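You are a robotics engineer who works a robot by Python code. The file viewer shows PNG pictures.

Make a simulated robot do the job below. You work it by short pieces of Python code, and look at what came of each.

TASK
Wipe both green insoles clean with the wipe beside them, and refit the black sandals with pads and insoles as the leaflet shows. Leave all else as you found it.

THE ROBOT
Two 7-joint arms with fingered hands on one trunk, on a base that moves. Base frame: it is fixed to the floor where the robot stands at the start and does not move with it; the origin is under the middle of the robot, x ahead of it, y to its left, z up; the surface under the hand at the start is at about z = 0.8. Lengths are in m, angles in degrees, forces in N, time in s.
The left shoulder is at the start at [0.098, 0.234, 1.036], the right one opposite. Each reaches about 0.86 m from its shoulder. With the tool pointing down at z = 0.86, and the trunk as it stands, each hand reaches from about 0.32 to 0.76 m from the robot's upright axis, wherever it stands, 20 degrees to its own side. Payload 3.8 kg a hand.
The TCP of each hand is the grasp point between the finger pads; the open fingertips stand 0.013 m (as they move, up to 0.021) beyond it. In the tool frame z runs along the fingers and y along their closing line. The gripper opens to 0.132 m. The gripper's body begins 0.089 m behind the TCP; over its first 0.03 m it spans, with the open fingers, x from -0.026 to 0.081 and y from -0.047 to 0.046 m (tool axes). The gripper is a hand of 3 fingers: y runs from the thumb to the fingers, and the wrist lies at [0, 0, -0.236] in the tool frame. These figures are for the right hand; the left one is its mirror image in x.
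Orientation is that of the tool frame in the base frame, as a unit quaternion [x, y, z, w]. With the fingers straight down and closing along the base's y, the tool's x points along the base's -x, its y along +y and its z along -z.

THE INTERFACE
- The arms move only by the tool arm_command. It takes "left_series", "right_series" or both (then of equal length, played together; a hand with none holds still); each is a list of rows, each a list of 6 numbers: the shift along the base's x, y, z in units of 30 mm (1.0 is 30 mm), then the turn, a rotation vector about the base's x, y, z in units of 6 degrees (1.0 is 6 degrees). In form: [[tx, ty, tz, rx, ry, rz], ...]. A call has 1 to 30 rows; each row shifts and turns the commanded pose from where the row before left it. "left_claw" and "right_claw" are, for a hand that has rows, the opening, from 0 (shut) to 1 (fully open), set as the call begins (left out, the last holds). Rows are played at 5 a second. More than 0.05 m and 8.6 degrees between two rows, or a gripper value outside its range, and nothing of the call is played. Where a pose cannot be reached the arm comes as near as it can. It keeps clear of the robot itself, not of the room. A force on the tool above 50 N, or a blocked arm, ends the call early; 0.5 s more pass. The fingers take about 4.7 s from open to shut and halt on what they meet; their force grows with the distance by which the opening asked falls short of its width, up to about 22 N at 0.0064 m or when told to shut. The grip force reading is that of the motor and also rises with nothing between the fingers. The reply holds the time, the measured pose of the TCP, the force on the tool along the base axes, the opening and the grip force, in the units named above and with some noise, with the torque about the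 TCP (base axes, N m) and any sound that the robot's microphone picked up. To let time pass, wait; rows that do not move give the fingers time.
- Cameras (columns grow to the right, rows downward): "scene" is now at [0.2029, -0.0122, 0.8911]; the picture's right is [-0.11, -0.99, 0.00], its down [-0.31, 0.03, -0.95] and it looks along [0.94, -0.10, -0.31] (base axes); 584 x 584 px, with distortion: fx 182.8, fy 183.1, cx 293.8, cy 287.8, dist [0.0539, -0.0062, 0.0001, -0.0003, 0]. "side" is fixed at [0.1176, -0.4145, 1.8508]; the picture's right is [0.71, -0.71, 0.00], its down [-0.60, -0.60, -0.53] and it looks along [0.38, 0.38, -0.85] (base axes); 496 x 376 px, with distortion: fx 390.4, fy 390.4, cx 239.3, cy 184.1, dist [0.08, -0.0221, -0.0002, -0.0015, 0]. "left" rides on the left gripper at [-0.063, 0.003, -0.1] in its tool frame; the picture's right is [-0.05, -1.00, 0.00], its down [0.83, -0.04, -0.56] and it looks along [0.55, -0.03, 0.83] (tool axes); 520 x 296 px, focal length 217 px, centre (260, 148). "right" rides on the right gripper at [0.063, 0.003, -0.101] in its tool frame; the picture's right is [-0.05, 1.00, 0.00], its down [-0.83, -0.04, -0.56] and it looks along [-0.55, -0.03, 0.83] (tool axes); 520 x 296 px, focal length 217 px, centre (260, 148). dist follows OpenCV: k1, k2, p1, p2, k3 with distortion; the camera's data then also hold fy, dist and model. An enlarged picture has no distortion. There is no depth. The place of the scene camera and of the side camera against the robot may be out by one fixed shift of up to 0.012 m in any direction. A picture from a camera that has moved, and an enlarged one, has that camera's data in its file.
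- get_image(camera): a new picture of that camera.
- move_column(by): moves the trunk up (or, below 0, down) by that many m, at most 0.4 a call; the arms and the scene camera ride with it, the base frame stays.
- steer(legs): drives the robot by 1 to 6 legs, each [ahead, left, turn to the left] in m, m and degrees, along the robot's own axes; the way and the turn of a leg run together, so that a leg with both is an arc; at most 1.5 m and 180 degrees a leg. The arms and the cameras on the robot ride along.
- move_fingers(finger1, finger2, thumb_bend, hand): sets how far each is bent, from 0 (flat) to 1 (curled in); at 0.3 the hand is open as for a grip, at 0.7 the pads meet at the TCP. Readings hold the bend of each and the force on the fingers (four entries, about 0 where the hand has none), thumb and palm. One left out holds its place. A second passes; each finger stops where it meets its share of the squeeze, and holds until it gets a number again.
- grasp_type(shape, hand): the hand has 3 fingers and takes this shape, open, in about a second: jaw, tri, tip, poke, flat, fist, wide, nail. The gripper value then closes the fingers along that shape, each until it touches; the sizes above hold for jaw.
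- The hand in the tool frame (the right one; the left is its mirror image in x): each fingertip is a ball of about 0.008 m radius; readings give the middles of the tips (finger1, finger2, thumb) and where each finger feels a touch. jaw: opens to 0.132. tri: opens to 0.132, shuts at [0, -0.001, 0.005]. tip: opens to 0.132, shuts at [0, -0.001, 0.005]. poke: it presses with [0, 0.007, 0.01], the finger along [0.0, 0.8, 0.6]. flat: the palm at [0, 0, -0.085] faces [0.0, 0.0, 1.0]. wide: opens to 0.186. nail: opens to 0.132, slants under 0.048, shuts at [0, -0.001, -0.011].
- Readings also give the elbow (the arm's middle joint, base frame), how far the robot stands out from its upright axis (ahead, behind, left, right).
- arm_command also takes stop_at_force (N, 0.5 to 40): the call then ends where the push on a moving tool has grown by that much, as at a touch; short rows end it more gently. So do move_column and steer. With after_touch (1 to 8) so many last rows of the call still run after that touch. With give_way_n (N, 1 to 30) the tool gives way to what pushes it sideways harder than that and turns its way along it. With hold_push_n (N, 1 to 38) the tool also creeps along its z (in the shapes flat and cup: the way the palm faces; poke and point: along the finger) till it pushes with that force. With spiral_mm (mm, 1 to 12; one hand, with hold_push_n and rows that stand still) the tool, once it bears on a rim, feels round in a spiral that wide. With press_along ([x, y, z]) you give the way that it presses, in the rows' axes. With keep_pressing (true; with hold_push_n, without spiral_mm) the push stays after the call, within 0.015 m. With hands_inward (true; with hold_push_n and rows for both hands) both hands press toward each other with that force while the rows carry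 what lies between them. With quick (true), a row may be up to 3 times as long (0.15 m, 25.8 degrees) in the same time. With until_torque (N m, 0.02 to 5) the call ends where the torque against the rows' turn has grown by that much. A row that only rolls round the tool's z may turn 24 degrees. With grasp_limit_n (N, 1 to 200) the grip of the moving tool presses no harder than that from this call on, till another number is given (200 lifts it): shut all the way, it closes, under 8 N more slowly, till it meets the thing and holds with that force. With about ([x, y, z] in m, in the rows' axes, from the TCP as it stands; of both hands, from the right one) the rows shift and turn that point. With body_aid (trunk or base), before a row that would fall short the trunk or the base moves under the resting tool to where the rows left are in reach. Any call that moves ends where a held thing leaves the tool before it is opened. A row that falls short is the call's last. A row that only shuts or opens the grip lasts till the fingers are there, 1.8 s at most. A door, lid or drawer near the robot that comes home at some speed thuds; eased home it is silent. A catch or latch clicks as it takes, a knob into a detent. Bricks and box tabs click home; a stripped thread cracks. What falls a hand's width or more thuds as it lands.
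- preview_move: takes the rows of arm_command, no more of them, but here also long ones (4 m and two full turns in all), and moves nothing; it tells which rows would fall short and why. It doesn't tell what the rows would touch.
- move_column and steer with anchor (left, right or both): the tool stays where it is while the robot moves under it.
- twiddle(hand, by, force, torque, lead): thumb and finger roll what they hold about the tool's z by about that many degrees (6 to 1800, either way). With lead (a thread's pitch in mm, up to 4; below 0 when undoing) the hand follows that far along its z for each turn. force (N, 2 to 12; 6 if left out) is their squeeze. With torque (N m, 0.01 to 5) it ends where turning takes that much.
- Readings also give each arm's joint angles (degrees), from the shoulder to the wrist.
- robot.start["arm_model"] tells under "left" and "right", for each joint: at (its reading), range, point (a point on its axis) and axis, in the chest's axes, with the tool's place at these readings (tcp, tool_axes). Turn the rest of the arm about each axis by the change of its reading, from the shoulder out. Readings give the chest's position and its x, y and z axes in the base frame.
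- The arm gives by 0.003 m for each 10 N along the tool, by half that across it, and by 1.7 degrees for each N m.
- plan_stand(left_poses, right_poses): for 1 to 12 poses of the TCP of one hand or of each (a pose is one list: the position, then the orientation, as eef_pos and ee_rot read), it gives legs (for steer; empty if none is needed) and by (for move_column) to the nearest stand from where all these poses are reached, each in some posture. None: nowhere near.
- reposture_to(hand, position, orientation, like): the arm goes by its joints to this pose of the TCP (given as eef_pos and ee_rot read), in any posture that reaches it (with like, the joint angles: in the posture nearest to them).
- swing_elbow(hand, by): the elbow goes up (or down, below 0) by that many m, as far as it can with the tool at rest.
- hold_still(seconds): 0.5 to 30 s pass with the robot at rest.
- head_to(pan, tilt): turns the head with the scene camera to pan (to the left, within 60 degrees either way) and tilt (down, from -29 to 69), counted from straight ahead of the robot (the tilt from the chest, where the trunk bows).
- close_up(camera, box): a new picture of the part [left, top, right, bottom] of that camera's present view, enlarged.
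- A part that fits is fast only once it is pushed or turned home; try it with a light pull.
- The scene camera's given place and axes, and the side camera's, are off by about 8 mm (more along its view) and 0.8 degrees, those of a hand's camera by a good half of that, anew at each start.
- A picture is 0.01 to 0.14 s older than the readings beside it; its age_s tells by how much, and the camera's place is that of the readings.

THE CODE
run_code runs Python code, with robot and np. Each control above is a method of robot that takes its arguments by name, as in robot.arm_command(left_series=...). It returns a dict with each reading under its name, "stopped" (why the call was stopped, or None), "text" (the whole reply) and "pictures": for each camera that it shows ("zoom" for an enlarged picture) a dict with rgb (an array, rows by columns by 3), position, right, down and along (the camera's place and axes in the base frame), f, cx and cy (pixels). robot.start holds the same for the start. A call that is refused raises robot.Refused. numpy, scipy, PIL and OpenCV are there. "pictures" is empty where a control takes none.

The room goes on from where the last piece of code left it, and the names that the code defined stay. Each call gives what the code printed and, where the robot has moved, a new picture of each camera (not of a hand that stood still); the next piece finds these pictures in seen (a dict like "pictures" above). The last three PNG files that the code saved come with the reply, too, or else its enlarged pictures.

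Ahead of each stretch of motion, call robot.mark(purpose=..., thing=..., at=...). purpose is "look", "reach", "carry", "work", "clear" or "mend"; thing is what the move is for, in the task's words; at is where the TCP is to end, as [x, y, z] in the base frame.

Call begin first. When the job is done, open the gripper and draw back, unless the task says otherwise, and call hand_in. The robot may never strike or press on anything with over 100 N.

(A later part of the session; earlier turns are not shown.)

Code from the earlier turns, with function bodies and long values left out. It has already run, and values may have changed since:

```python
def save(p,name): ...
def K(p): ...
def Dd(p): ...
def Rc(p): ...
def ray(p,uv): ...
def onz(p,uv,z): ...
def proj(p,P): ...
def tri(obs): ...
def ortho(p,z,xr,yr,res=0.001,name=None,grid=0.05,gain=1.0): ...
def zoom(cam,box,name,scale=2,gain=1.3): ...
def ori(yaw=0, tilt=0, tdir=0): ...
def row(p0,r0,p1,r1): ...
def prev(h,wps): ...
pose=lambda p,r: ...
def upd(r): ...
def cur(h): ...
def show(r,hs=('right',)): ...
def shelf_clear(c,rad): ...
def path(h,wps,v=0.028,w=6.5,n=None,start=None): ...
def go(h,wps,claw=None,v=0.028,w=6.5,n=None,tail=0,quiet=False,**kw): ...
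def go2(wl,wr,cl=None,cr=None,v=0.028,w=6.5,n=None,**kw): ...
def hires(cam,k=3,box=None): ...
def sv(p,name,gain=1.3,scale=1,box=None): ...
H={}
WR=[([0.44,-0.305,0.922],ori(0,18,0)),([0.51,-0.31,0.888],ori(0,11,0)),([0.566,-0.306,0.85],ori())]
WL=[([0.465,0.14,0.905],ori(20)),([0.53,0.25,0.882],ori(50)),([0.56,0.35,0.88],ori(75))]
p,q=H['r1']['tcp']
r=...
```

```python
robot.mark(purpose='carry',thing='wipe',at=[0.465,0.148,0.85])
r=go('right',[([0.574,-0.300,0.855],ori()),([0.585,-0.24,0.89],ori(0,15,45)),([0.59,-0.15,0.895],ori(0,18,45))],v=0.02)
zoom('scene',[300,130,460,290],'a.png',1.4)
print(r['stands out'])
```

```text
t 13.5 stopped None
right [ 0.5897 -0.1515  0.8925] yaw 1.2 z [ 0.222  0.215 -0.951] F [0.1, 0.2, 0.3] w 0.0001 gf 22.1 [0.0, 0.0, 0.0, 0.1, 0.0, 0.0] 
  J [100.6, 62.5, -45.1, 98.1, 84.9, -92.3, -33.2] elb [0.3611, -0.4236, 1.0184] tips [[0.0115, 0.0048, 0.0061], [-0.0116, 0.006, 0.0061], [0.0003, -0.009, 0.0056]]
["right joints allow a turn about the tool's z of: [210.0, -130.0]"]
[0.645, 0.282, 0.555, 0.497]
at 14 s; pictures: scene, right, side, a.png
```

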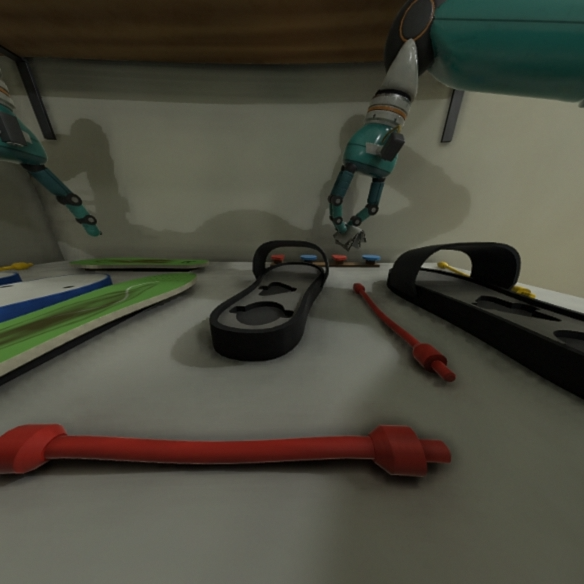

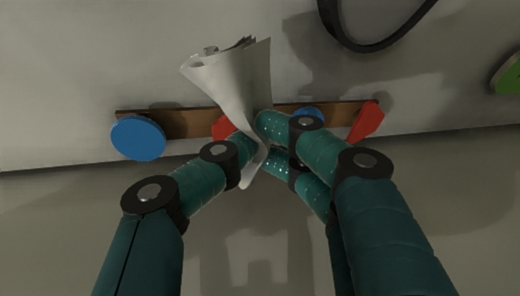

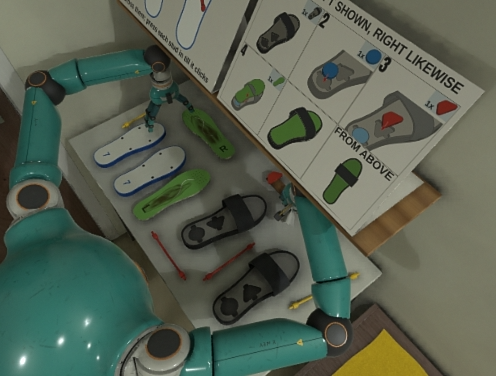

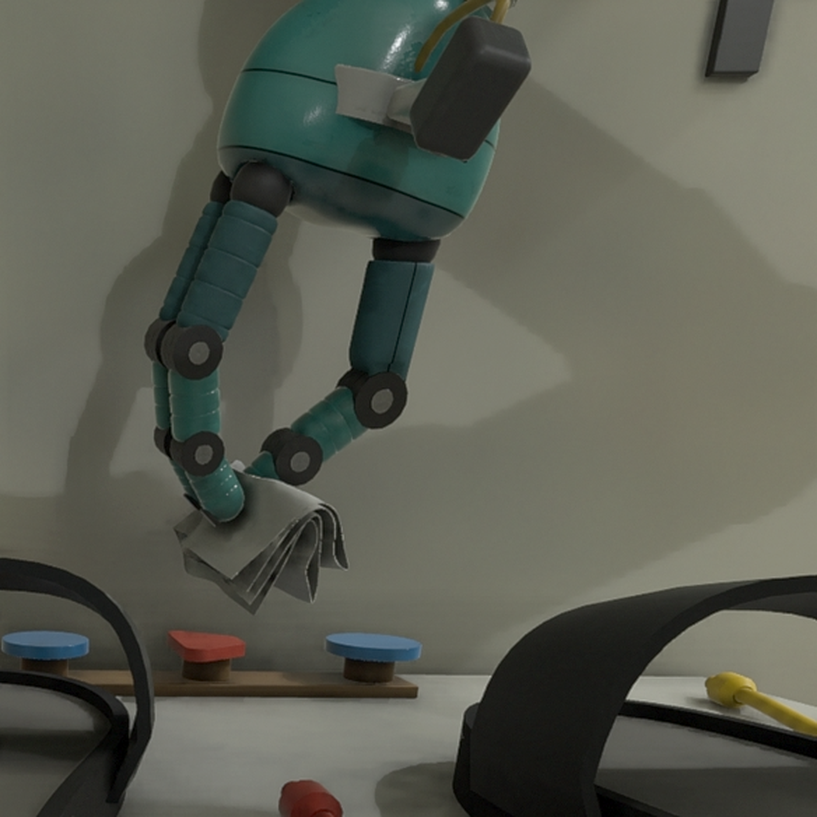

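```python
H['r3']=hires('right',3,(90,0,520,200))
robot.mark(purpose='carry',thing='wipe',at=[0.468,0.148,0.828])
r=go('right',[([0.608,-0.05,0.895],ori(15,18,45)),([0.585,0.08,0.89],ori(45,15,45)),([0.51,0.14,0.868],ori(75,4,45)),([0.476,0.147,0.848],ori(83))])
H['c1']=hires('scene',4,(0,230,220,380))
r=go('right',[([0.466,0.148,0.820],ori(83))],v=0.006,stop_at_force=2.5)
H['c2']=hires('scene',4,(0,230,220,380));sv(H['c1'],'a.png');sv(H['c2'],'b.png')
```

```text
t 19.1 stopped None
right [0.4743 0.1476 0.8496] yaw 82.9 z [-0.004 -0.001 -1.   ] F [0.4, 0.2, 0.2] w 0.0001 gf 21.6 [0.0, 0.0, 0.1, 0.0, 0.0, 0.0] 
  J [121.7, 14.1, -64.3, 70.8, 85.7, -100.2, -90.6] elb [0.4049, -0.139, 1.0347] tips [[0.0115, 0.0048, 0.0061], [-0.0116, 0.006, 0.0061], [0.0006, -0.0083, 0.004]]
["right joints allow a turn about the tool's z of: [260.0, -80.0]"]
t 22.1 stopped stopped in row 6 (right hand): the force on the tool changed by as much as was asked; the commanded pose now lies on the row's line, as far along as the tool got
right [0.4725 0.1485 0.8357] yaw 82.9 z [-0.004 -0.001 -1.   ] F [0.9, 1.1, 0.9] w 0.0001 gf 22.1 [0.0, 0.1, 0.0, 0.0, 0.0, 0.0] 
  J [120.3, 13.9, -64.7, 71.8, 84.6, -99.5, -90.0] elb [0.4084, -0.1387, 1.0249] tips [[0.0115, 0.0048, 0.0061], [-0.0116, 0.006, 0.0061], [0.0006, -0.0083, 0.004]]
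["right joints allow a turn about the tool's z of: [260.0, -80.0]", "stopped in row 6 (right hand): the force on the tool changed by as much as was asked; the commanded pose now lies on the row's line, as far along as the tool got"]
at 22 s; pictures: scene, right, side, a.png, b.png
```

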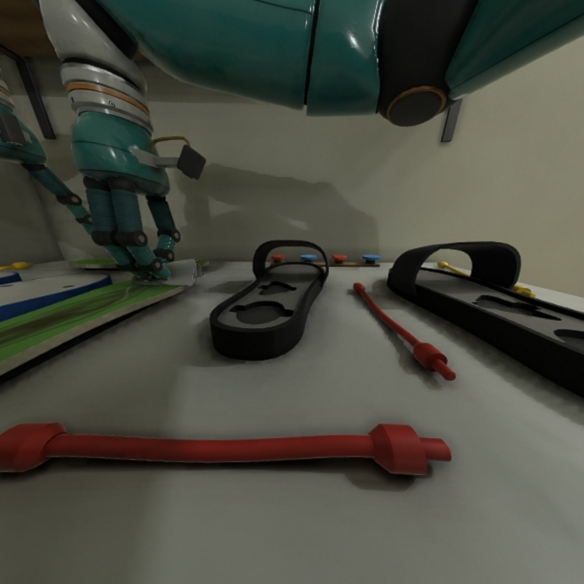

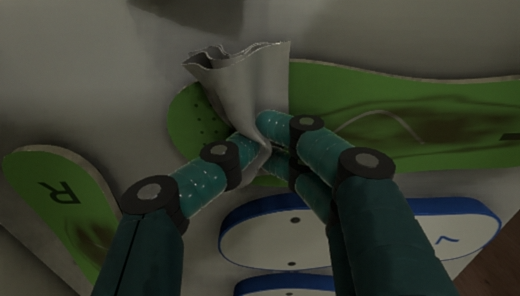

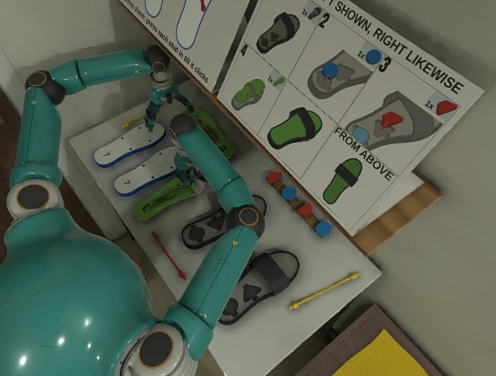

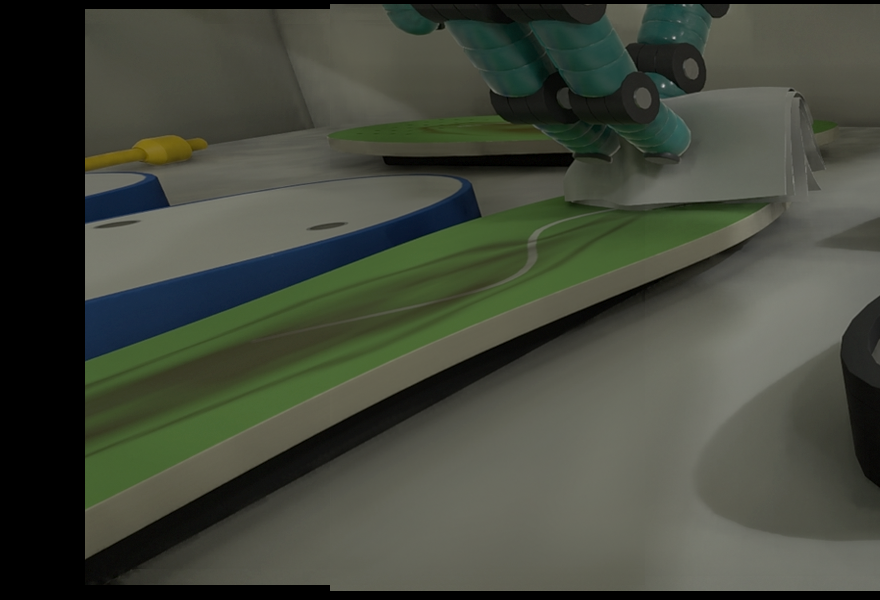

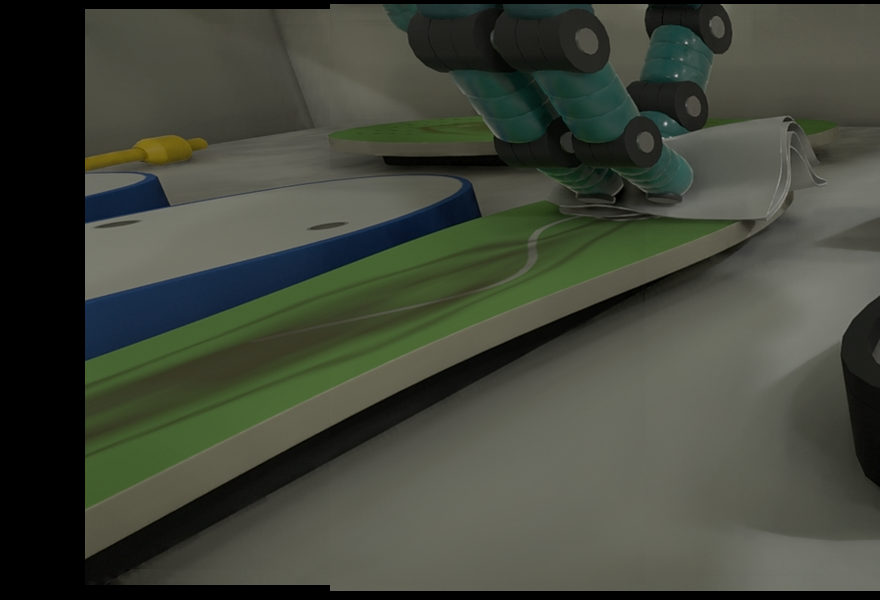

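```python
robot.mark(purpose='work',thing='left green insole',at=[0.445,0.149,0.83])
def stroke(h,pts,F=4,v=0.012,lead=0,tail=0,**kw):
    p,q=cur(h);rows=[[0]*6]*lead
    rr,_,_,_=path(h,[([x,y,p[2]],q) for x,y in pts],v=v)
    r=upd(robot.arm_command(**{h+'_series':rows+rr+[[0]*6]*tail},hold_push_n=F,**kw));show(r,(h,));return r
r=stroke('right',[(0.447,0.149)],lead=5,v=0.008)
H['c3']=hires('scene',4,(0,230,220,380));sv(H['c3'],'a.png')
```

```text
t 24.8 stopped None
right [0.4484 0.149  0.8349] yaw 82.8 z [-0.002 -0.001 -1.   ] F [1.6, 0.1, 4.4] w 0.0001 gf 21.9 [0.1, 0.0, 0.1, 0.0, 0.0, 0.0] 
  J [119.4, 14.4, -64.4, 77.7, 84.6, -100.0, -84.8] elb [0.4092, -0.15, 1.0236] tips [[0.0115, 0.0048, 0.0061], [-0.0116, 0.006, 0.0061], [0.0006, -0.0083, 0.004]]
["right joints allow a turn about the tool's z of: [260.0, -80.0]"]
at 25 s; pictures: scene, right, side, a.png
```

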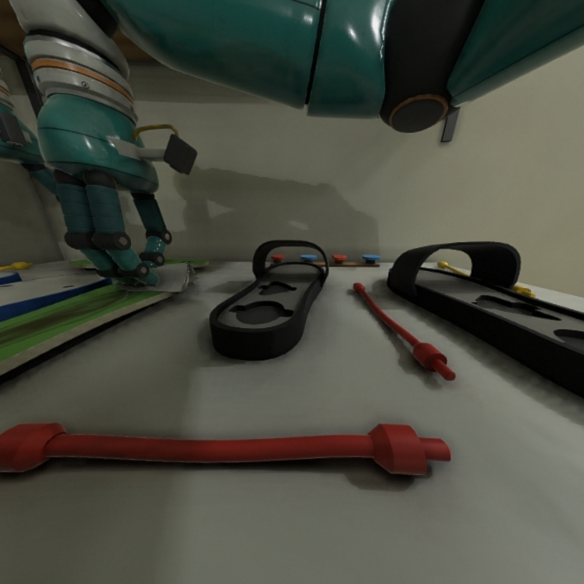

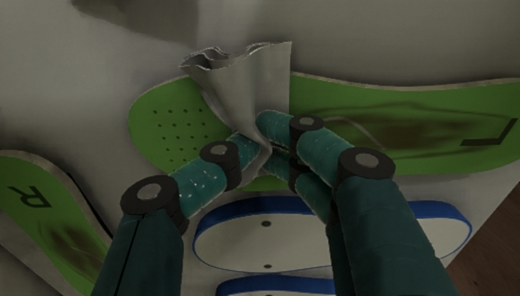

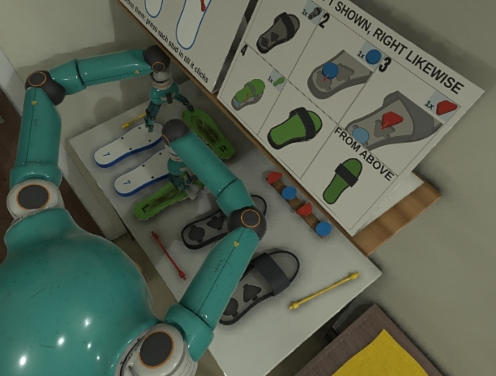

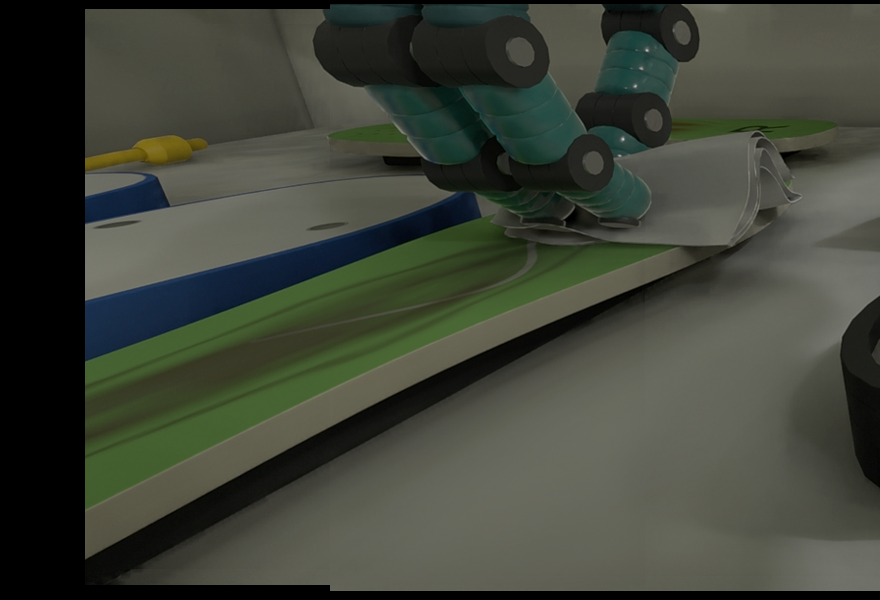

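```python
robot.mark(purpose='work',thing='left green insole',at=[0.303,0.17,0.833])
r=stroke('right',[(0.40,0.157),(0.303,0.170)],F=5,v=0.012)
H['r4']=hires('right',3,(0,0,400,200));sv(H['r4'],'a.png',1.6)
zoom('side',[125,155,225,230],'b.png')
```

```text
t 28.1 stopped None
right [0.3015 0.1676 0.8342] yaw 82.8 z [ 0.004  0.001 -1.   ] F [2.4, -0.4, 6.3] w 0.0001 gf 21.9 [0.1, 0.0, 0.0, 0.0, 0.1, 0.0] 
  J [118.6, 7.3, -64.0, 97.7, 85.7, -102.6, -58.4] elb [0.3959, -0.1064, 1.0067] tips [[0.0115, 0.0048, 0.0061], [-0.0116, 0.006, 0.0061], [0.0006, -0.0083, 0.004]]
["right joints allow a turn about the tool's z of: [230.0, -110.0]"]
at 28 s; pictures: scene, right, side, a.png, b.png
```

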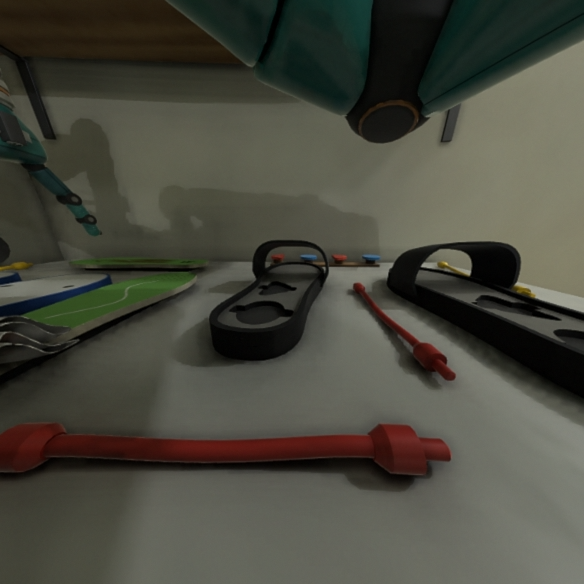

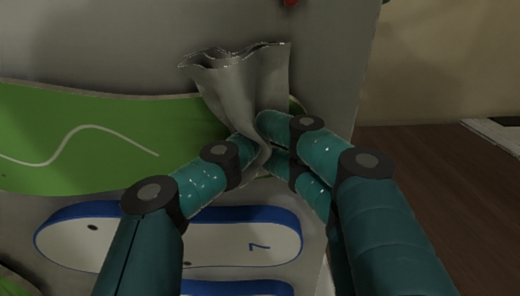

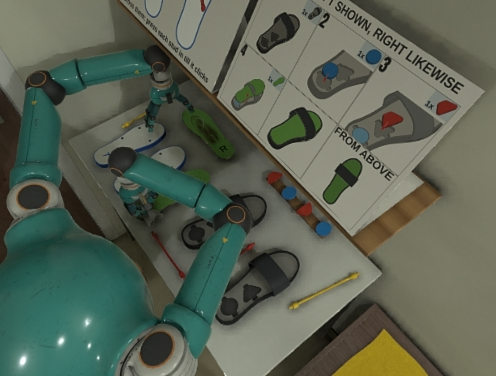

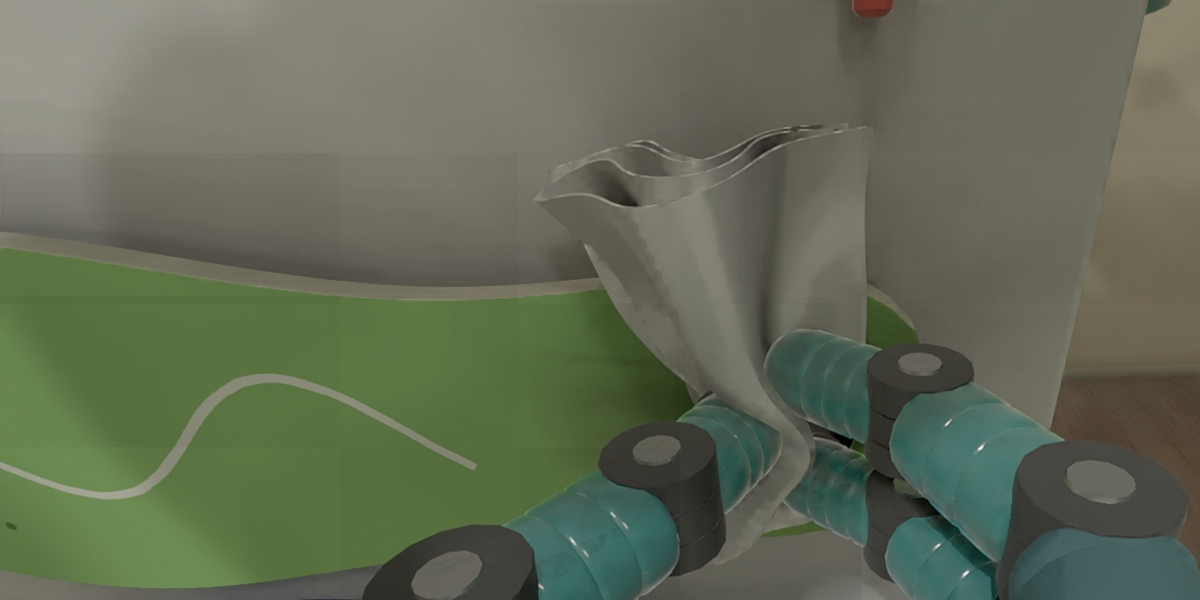

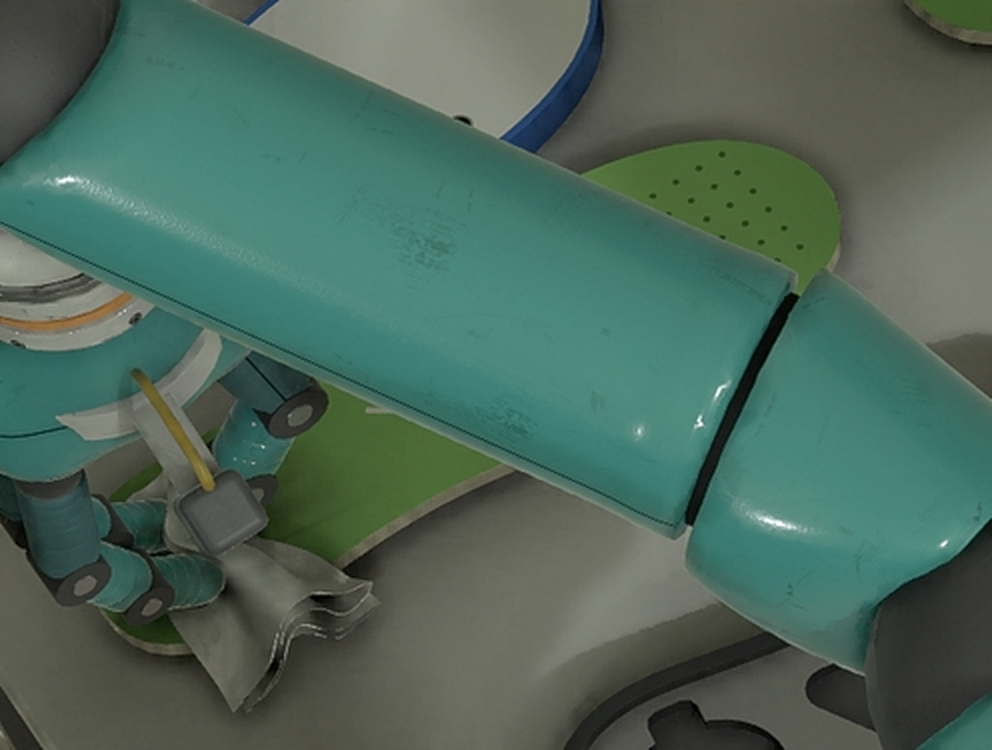

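```python
robot.mark(purpose='work',thing='left green insole',at=[0.48,0.156,0.834])
r=stroke('right',[(0.298,0.177),(0.33,0.178),(0.41,0.169),(0.482,0.156)],F=5,v=0.012)
H['r5']=hires('right',3,(150,0,520,220));sv(H['r5'],'a.png',1.8)
zoom('side',[125,155,225,230],'b.png');zoom('scene',[0,240,160,400],'c.png',1.4)
```

```text
t 32.3 stopped None
right [0.48   0.1581 0.8335] yaw 82.9 z [-0.001  0.001 -1.   ] F [-0.7, 0.1, 4.3] w 0.0001 gf 21.8 [0.0, 0.0, 0.0, 0.0, 0.0, 0.1] 
  J [120.1, 11.3, -63.1, 67.1, 82.3, -100.0, -92.7] elb [0.4042, -0.1263, 1.0216] tips [[0.0115, 0.0048, 0.0061], [-0.0116, 0.006, 0.0061], [0.0006, -0.0083, 0.004]]
["right joints allow a turn about the tool's z of: [270.0, -80.0]"]
at 32 s; pictures: scene, right, side, a.png, b.png, c.png
```

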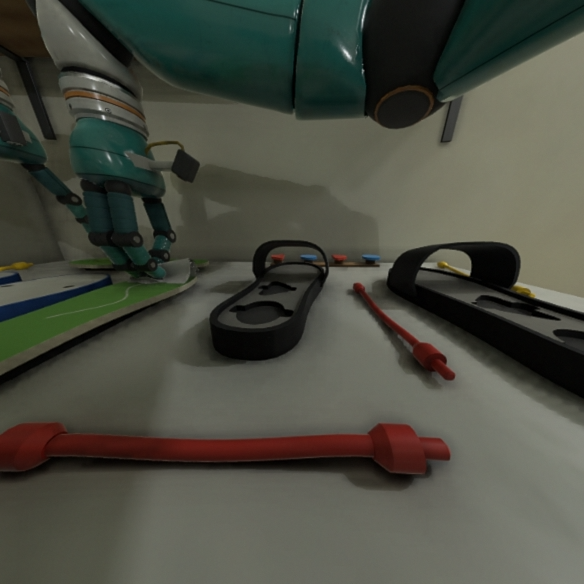

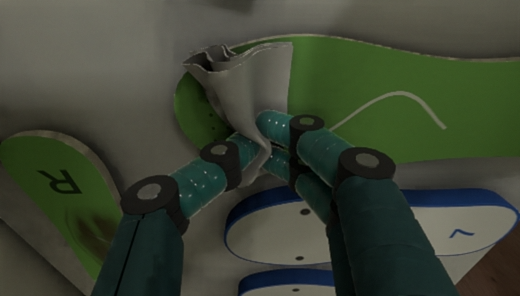

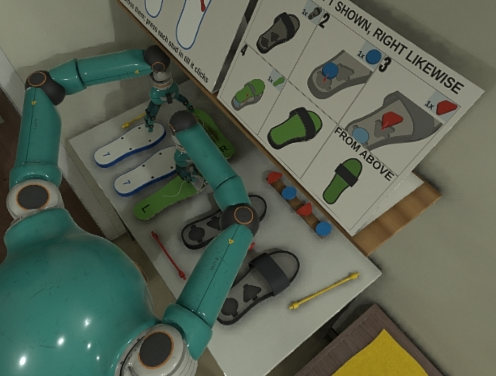

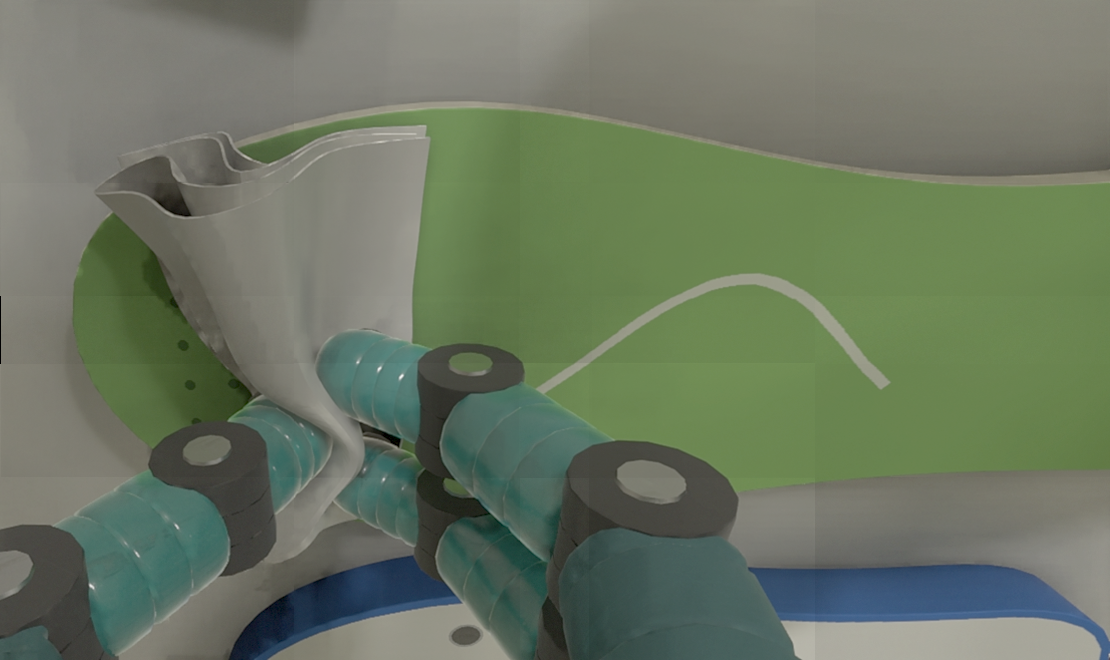

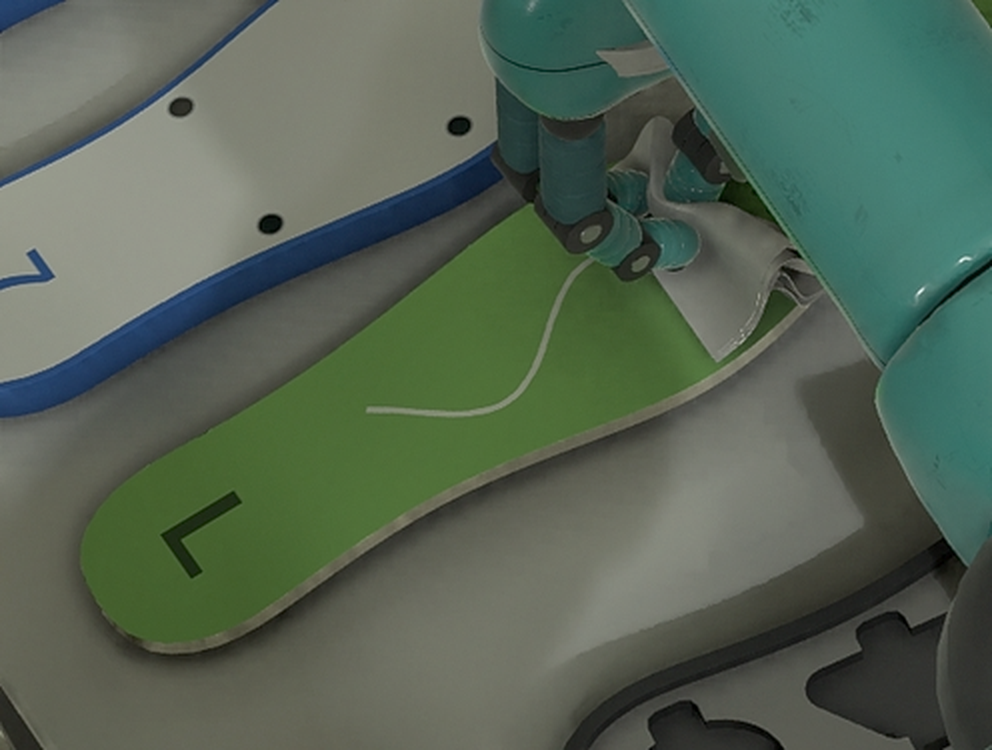

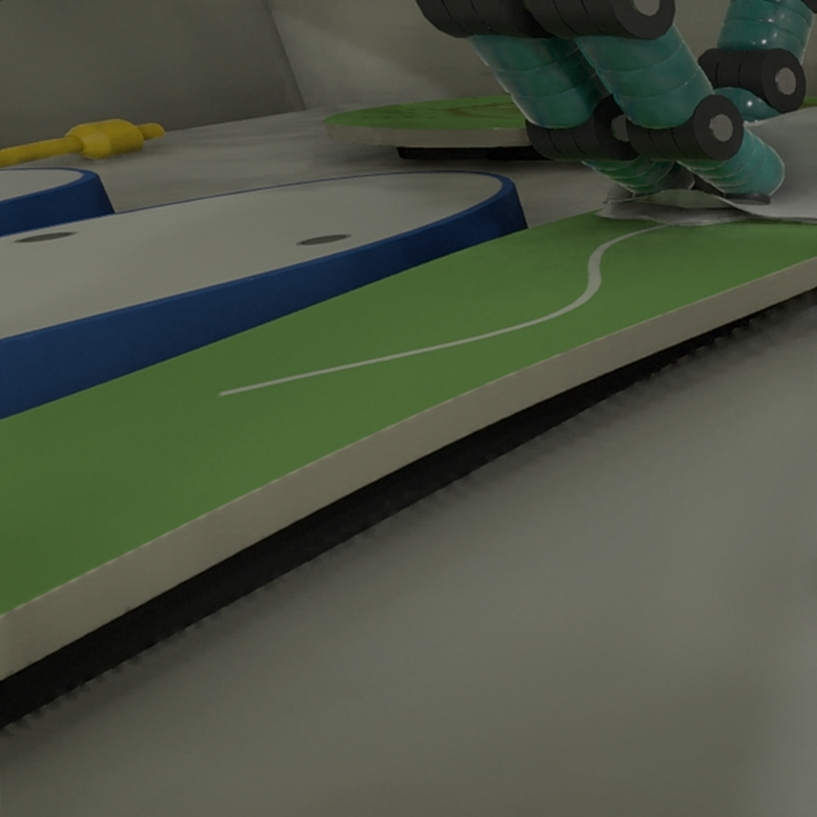

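```python
robot.mark(purpose='carry',thing='wipe',at=[0.632,0.18,0.836])
OW=ori(125,13,45)
r=go('right',[([0.49,0.159,0.862],ori(88,2,45)),([0.57,0.168,0.87],OW)],v=0.022)
r=upd(robot.steer(legs=[[0.02,0.015,32]],anchor='both'));show(r,('left','right'));print(r['robot x, y, heading'],r['stands out'],r['chest position'])
```

```text
t 34.7 stopped None
right [0.5721 0.1674 0.867 ] yaw 124.6 z [ 0.166  0.158 -0.973] F [-0.1, 0.0, 1.0] w 0.0001 gf 22.3 [0.0, 0.0, 0.1, 0.1, 0.0, 0.0] 
  J [123.0, 13.8, -62.1, 58.1, 77.3, -89.4, -145.4] elb [0.4065, -0.1369, 1.0421] tips [[0.0115, 0.0048, 0.0061], [-0.0116, 0.006, 0.0061], [0.0006, -0.0083, 0.004]]
["right joints allow a turn about the tool's z of: [350.0, -20.0]"]
t 39.8 stopped None
left [0.5611 0.3444 0.8787] yaw 74.3 z [-0.001  0.002 -1.   ] F [-0.3, 0.3, 0.2] w 0.1317 gf 0.0 [0.0, 0.0, 0.1, 0.1, 0.0, 0.0] 
  J [127.4, 25.0, -73.3, 44.4, -86.9, 97.2, 0.3] elb [0.2709, 0.3968, 1.0774] tips [[-0.0125, 0.074, 0.0041], [0.0123, 0.074, 0.0042], [0.0004, -0.0745, 0.0043]]
right [0.5729 0.1622 0.8673] yaw 124.4 z [ 0.16   0.156 -0.975] F [1.0, -0.3, -0.1] w 0.0001 gf 22.3 [0.0, 0.0, 0.0, 0.0, 0.0, 0.0] 
  J [103.1, 66.5, -53.0, 108.3, 83.2, -94.9, -119.0] elb [0.5413, -0.1622, 1.0298] tips [[0.0115, 0.0048, 0.0061], [-0.0116, 0.006, 0.0061], [0.0006, -0.0083, 0.004]]
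[0.0151, 0.0216, 31.5] [0.705, 0.283, 0.301, 0.504] [0.0578, 0.0459, 1.0271]
at 40 s; pictures: scene, right, left, side
```

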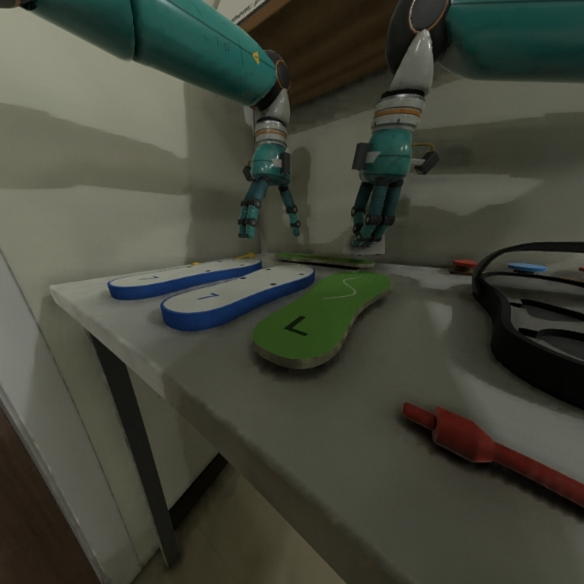

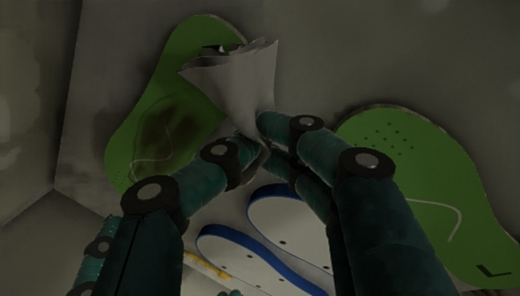

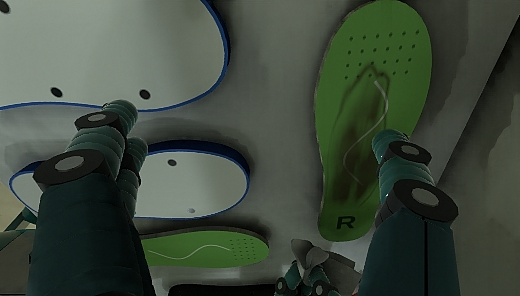

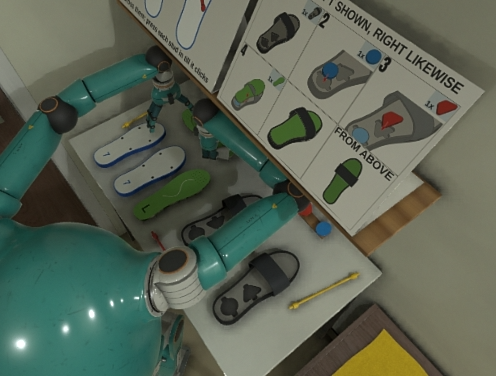

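```python
H['l2']=hires('left',3,(90,0,520,296));H['r6']=hires('right',3,(90,0,520,296))
robot.mark(purpose='carry',thing='wipe',at=[0.634,0.187,0.836])
r=go2([([0.49,0.405,0.88],ori(85))],[([0.622,0.179,0.864],OW),([0.634,0.185,0.848],OW)],cl=0.68,n=8)
r=go('right',[([0.634,0.188,0.825],OW)],v=0.006,stop_at_force=2.5)
p,q=cur('right');print(robot.preview_move(right_series=path('right',[([0.648,0.362,p[2]],q)],v=0.012)[0])['text'])
zoom('scene',[290,190,420,320],'a.png',1.4,1.6)
```

```text
t 41.8 stopped None
left [0.491  0.4038 0.8818] yaw 84.9 z [ 0.  0. -1.] F [-0.2, -0.7, 0.2] w 0.0874 gf 0.1 [0.0, 0.0, 0.1, 0.1, 0.0, 0.1] 
  J [122.3, 44.5, -71.6, 71.1, -85.1, 97.5, 17.8] elb [0.2082, 0.4899, 1.0778] tips [[-0.0112, 0.0531, 0.0058], [0.0119, 0.0529, 0.0047], [-0.0006, -0.0537, 0.0039]]
right [0.6347 0.1854 0.8492] yaw 125.0 z [ 0.166  0.16  -0.973] F [-0.9, 1.2, 0.5] w 0.0001 gf 22.1 [0.0, 0.1, 0.0, 0.0, 0.0, 0.1] 
  J [103.2, 61.7, -54.8, 93.1, 79.3, -91.8, -130.5] elb [0.543, -0.1414, 1.0183] tips [[0.0115, 0.0048, 0.0061], [-0.0116, 0.006, 0.0061], [0.0006, -0.0083, 0.004]]
["left joints allow a turn about the tool's z of: [190.0, -150.0]", "right joints allow a turn about the tool's z of: [310.0, -40.0]"]
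t 43.4 stopped stopped in row 5 (right hand): the force on the tool changed by as much as was asked; the commanded pose now lies on the row's line, as far along as the tool got
right [0.6334 0.1847 0.8377] yaw 124.8 z [ 0.159  0.155 -0.975] F [-0.8, -0.8, 0.0] w 0.0001 gf 22.2 [0.1, 0.0, 0.0, 0.1, 0.0, 0.0] 
  J [102.1, 61.3, -55.1, 92.8, 78.8, -91.0, -130.6] elb [0.5433, -0.1408, 1.0141] tips [[0.0115, 0.0048, 0.0061], [-0.0116, 0.006, 0.0061], [0.0006, -0.0083, 0.004]]
["right joints allow a turn about the tool's z of: [310.0, -40.0]", "stopped in row 5 (right hand): the force on the tool changed by as much as was asked; the commanded pose now lies on the row's line, as far along as the tool got"]
every row is in reach
right fingertips at the last pose, as now bent (base frame): [[0.652, 0.351, 0.83], [0.638, 0.37, 0.831], [0.656, 0.368, 0.835]]
at 43 s; pictures: scene, right, left, side, a.png
```

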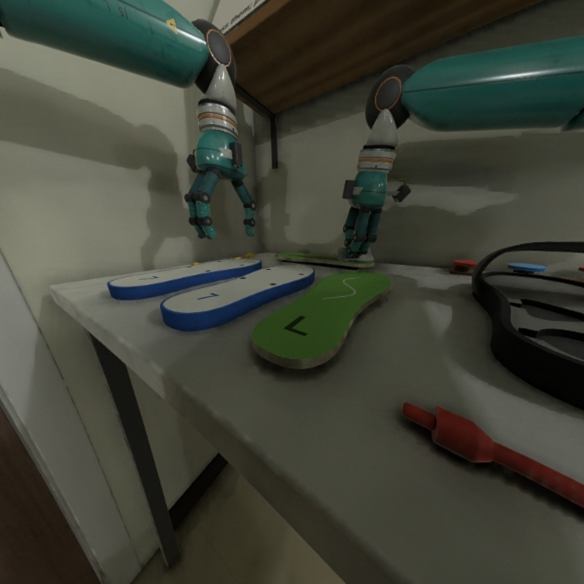

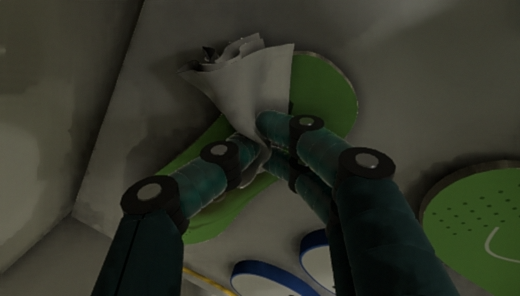

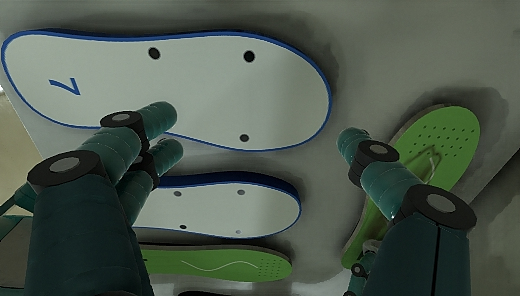

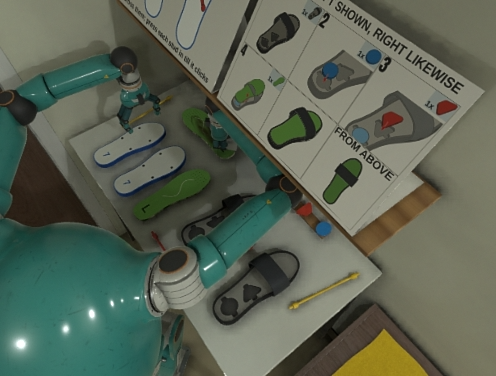

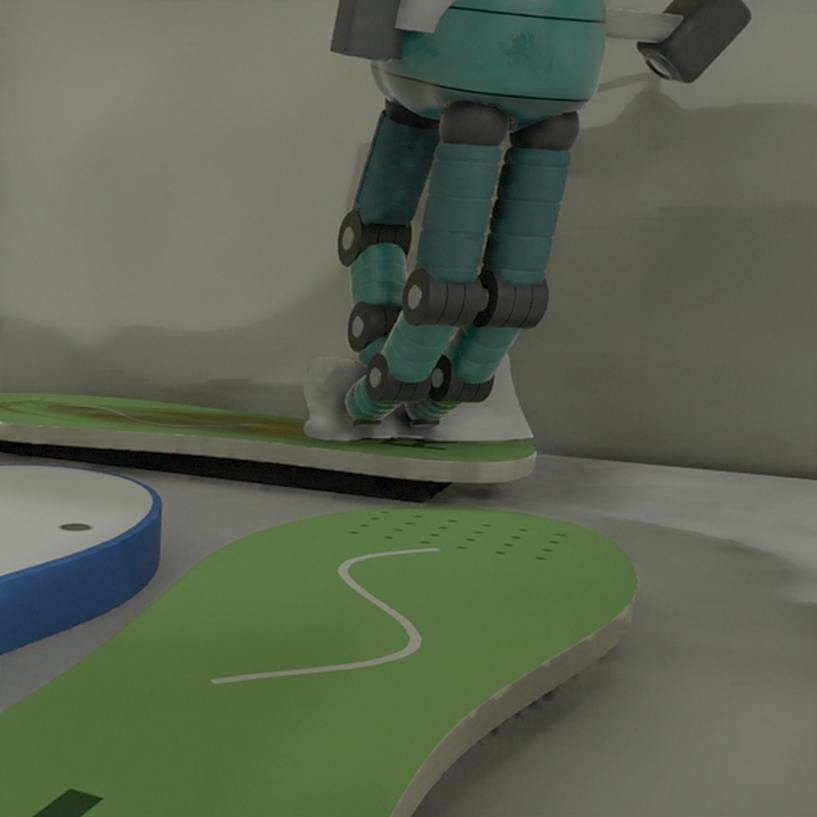

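```python
H['l3']=hires('left',3,(0,0,520,296))
robot.mark(purpose='work',thing='right green insole',at=[0.648,0.36,0.835])
r=stroke('right',[(0.636,0.27),(0.647,0.358)],F=4.5,v=0.011,lead=2,press_along=[0,0,-1])
zoom('side',[165,95,255,165],'a.png',2,1.6);zoom('scene',[260,200,390,300],'b.png',1.4,1.6)
```

```text
t 47.8 stopped None
right [0.6467 0.3578 0.8346] yaw 124.7 z [ 0.159  0.155 -0.975] F [0.1, -0.6, 3.6] w 0.0001 gf 21.8 [0.1, 0.0, 0.0, 0.0, 0.1, 0.0] 
  J [116.7, 28.1, -60.0, 44.3, 72.1, -87.1, -143.6] elb [0.4874, 0.0511, 1.0265] tips [[0.0115, 0.0048, 0.0061], [-0.0116, 0.006, 0.0061], [0.0006, -0.0083, 0.004]]
["right joints allow a turn about the tool's z of: [320.0, -30.0]"]
at 48 s; pictures: scene, right, side, a.png, b.png
```

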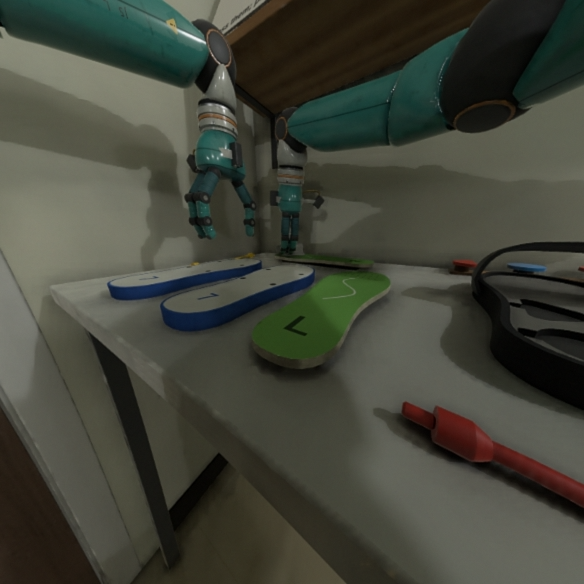

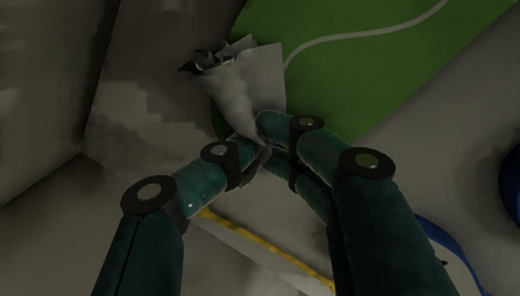

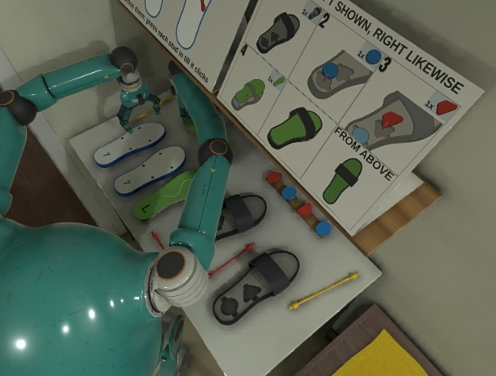

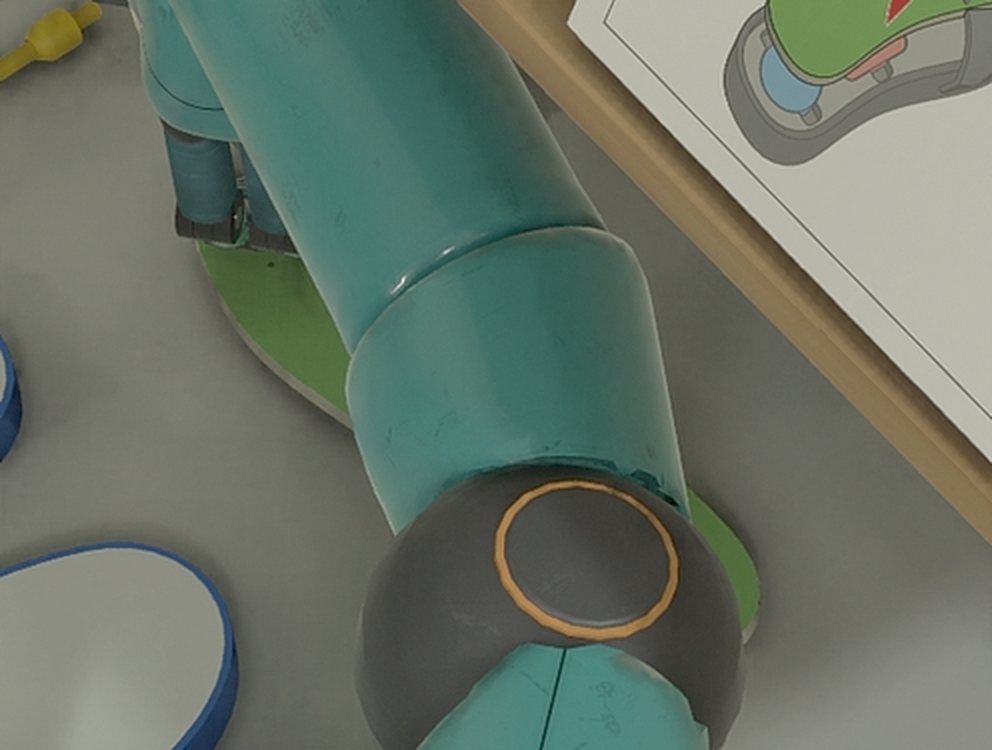

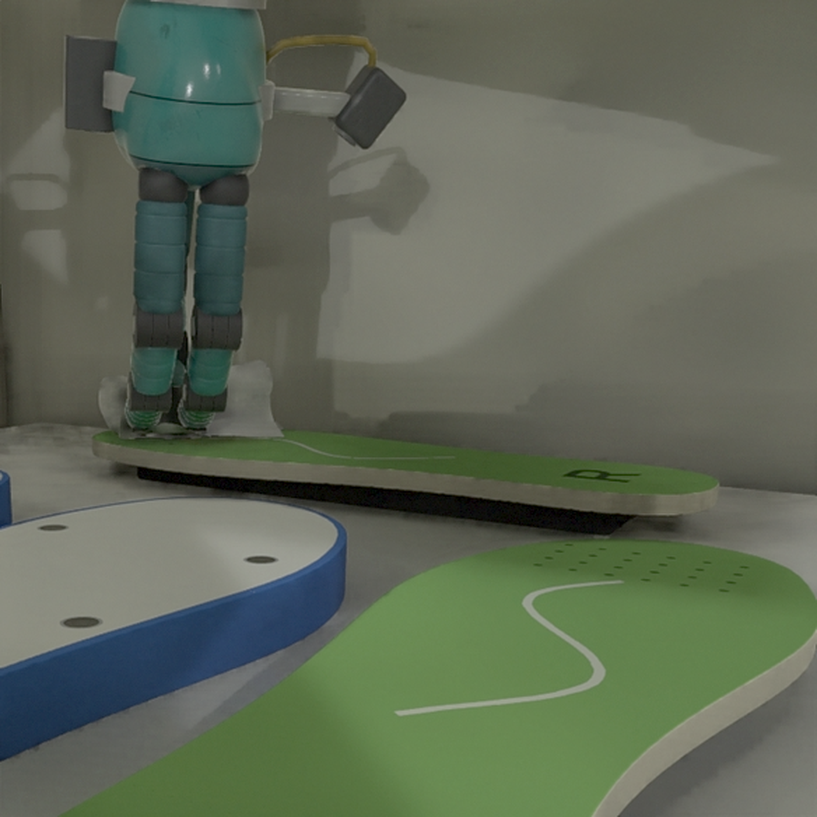

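```python
robot.mark(purpose='work',thing='right green insole',at=[0.639,0.192,0.835])
r=stroke('right',[(0.653,0.363),(0.647,0.28),(0.639,0.192)],F=4.5,v=0.011,press_along=[0,0,-1])
robot.mark(purpose='carry',thing='wipe',at=[0.572,-0.304,0.82])
r=go('right',[([0.636,0.186,0.862],OW),([0.60,0.12,0.888],ori(85,16,45))],v=0.022)
zoom('side',[165,95,255,165],'a.png',2,1.8);zoom('scene',[265,220,385,300],'b.png',1.4,1.6);zoom('left',[330,90,520,280],'c.png',2,1.6)
```

```text
t 52.0 stopped None
right [0.6397 0.1946 0.8343] yaw 124.9 z [ 0.162  0.157 -0.974] F [0.5, 2.1, 3.2] w 0.0001 gf 22.1 [0.0, 0.0, 0.1, 0.0, 0.0, 0.1] 
  J [100.8, 58.7, -52.7, 90.2, 76.4, -92.1, -132.0] elb [0.5423, -0.1301, 1.0026] tips [[0.0115, 0.0048, 0.0061], [-0.0116, 0.006, 0.0061], [0.0006, -0.0083, 0.004]]
["right joints allow a turn about the tool's z of: [310.0, -40.0]"]
t 54.5 stopped None
right [0.5991 0.1181 0.8853] yaw 83.6 z [ 0.189  0.196 -0.962] F [0.5, 0.6, 0.1] w 0.0001 gf 21.9 [0.0, 0.0, 0.0, 0.1, 0.0, 0.1] 
  J [95.1, 73.0, -42.1, 110.7, 83.2, -95.9, -85.4] elb [0.5335, -0.2163, 1.024] tips [[0.0115, 0.0048, 0.0061], [-0.0116, 0.006, 0.0061], [0.0006, -0.0083, 0.004]]
["right joints allow a turn about the tool's z of: [260.0, -80.0]"]
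at 55 s; pictures: scene, right, side, a.png, b.png, c.png
```

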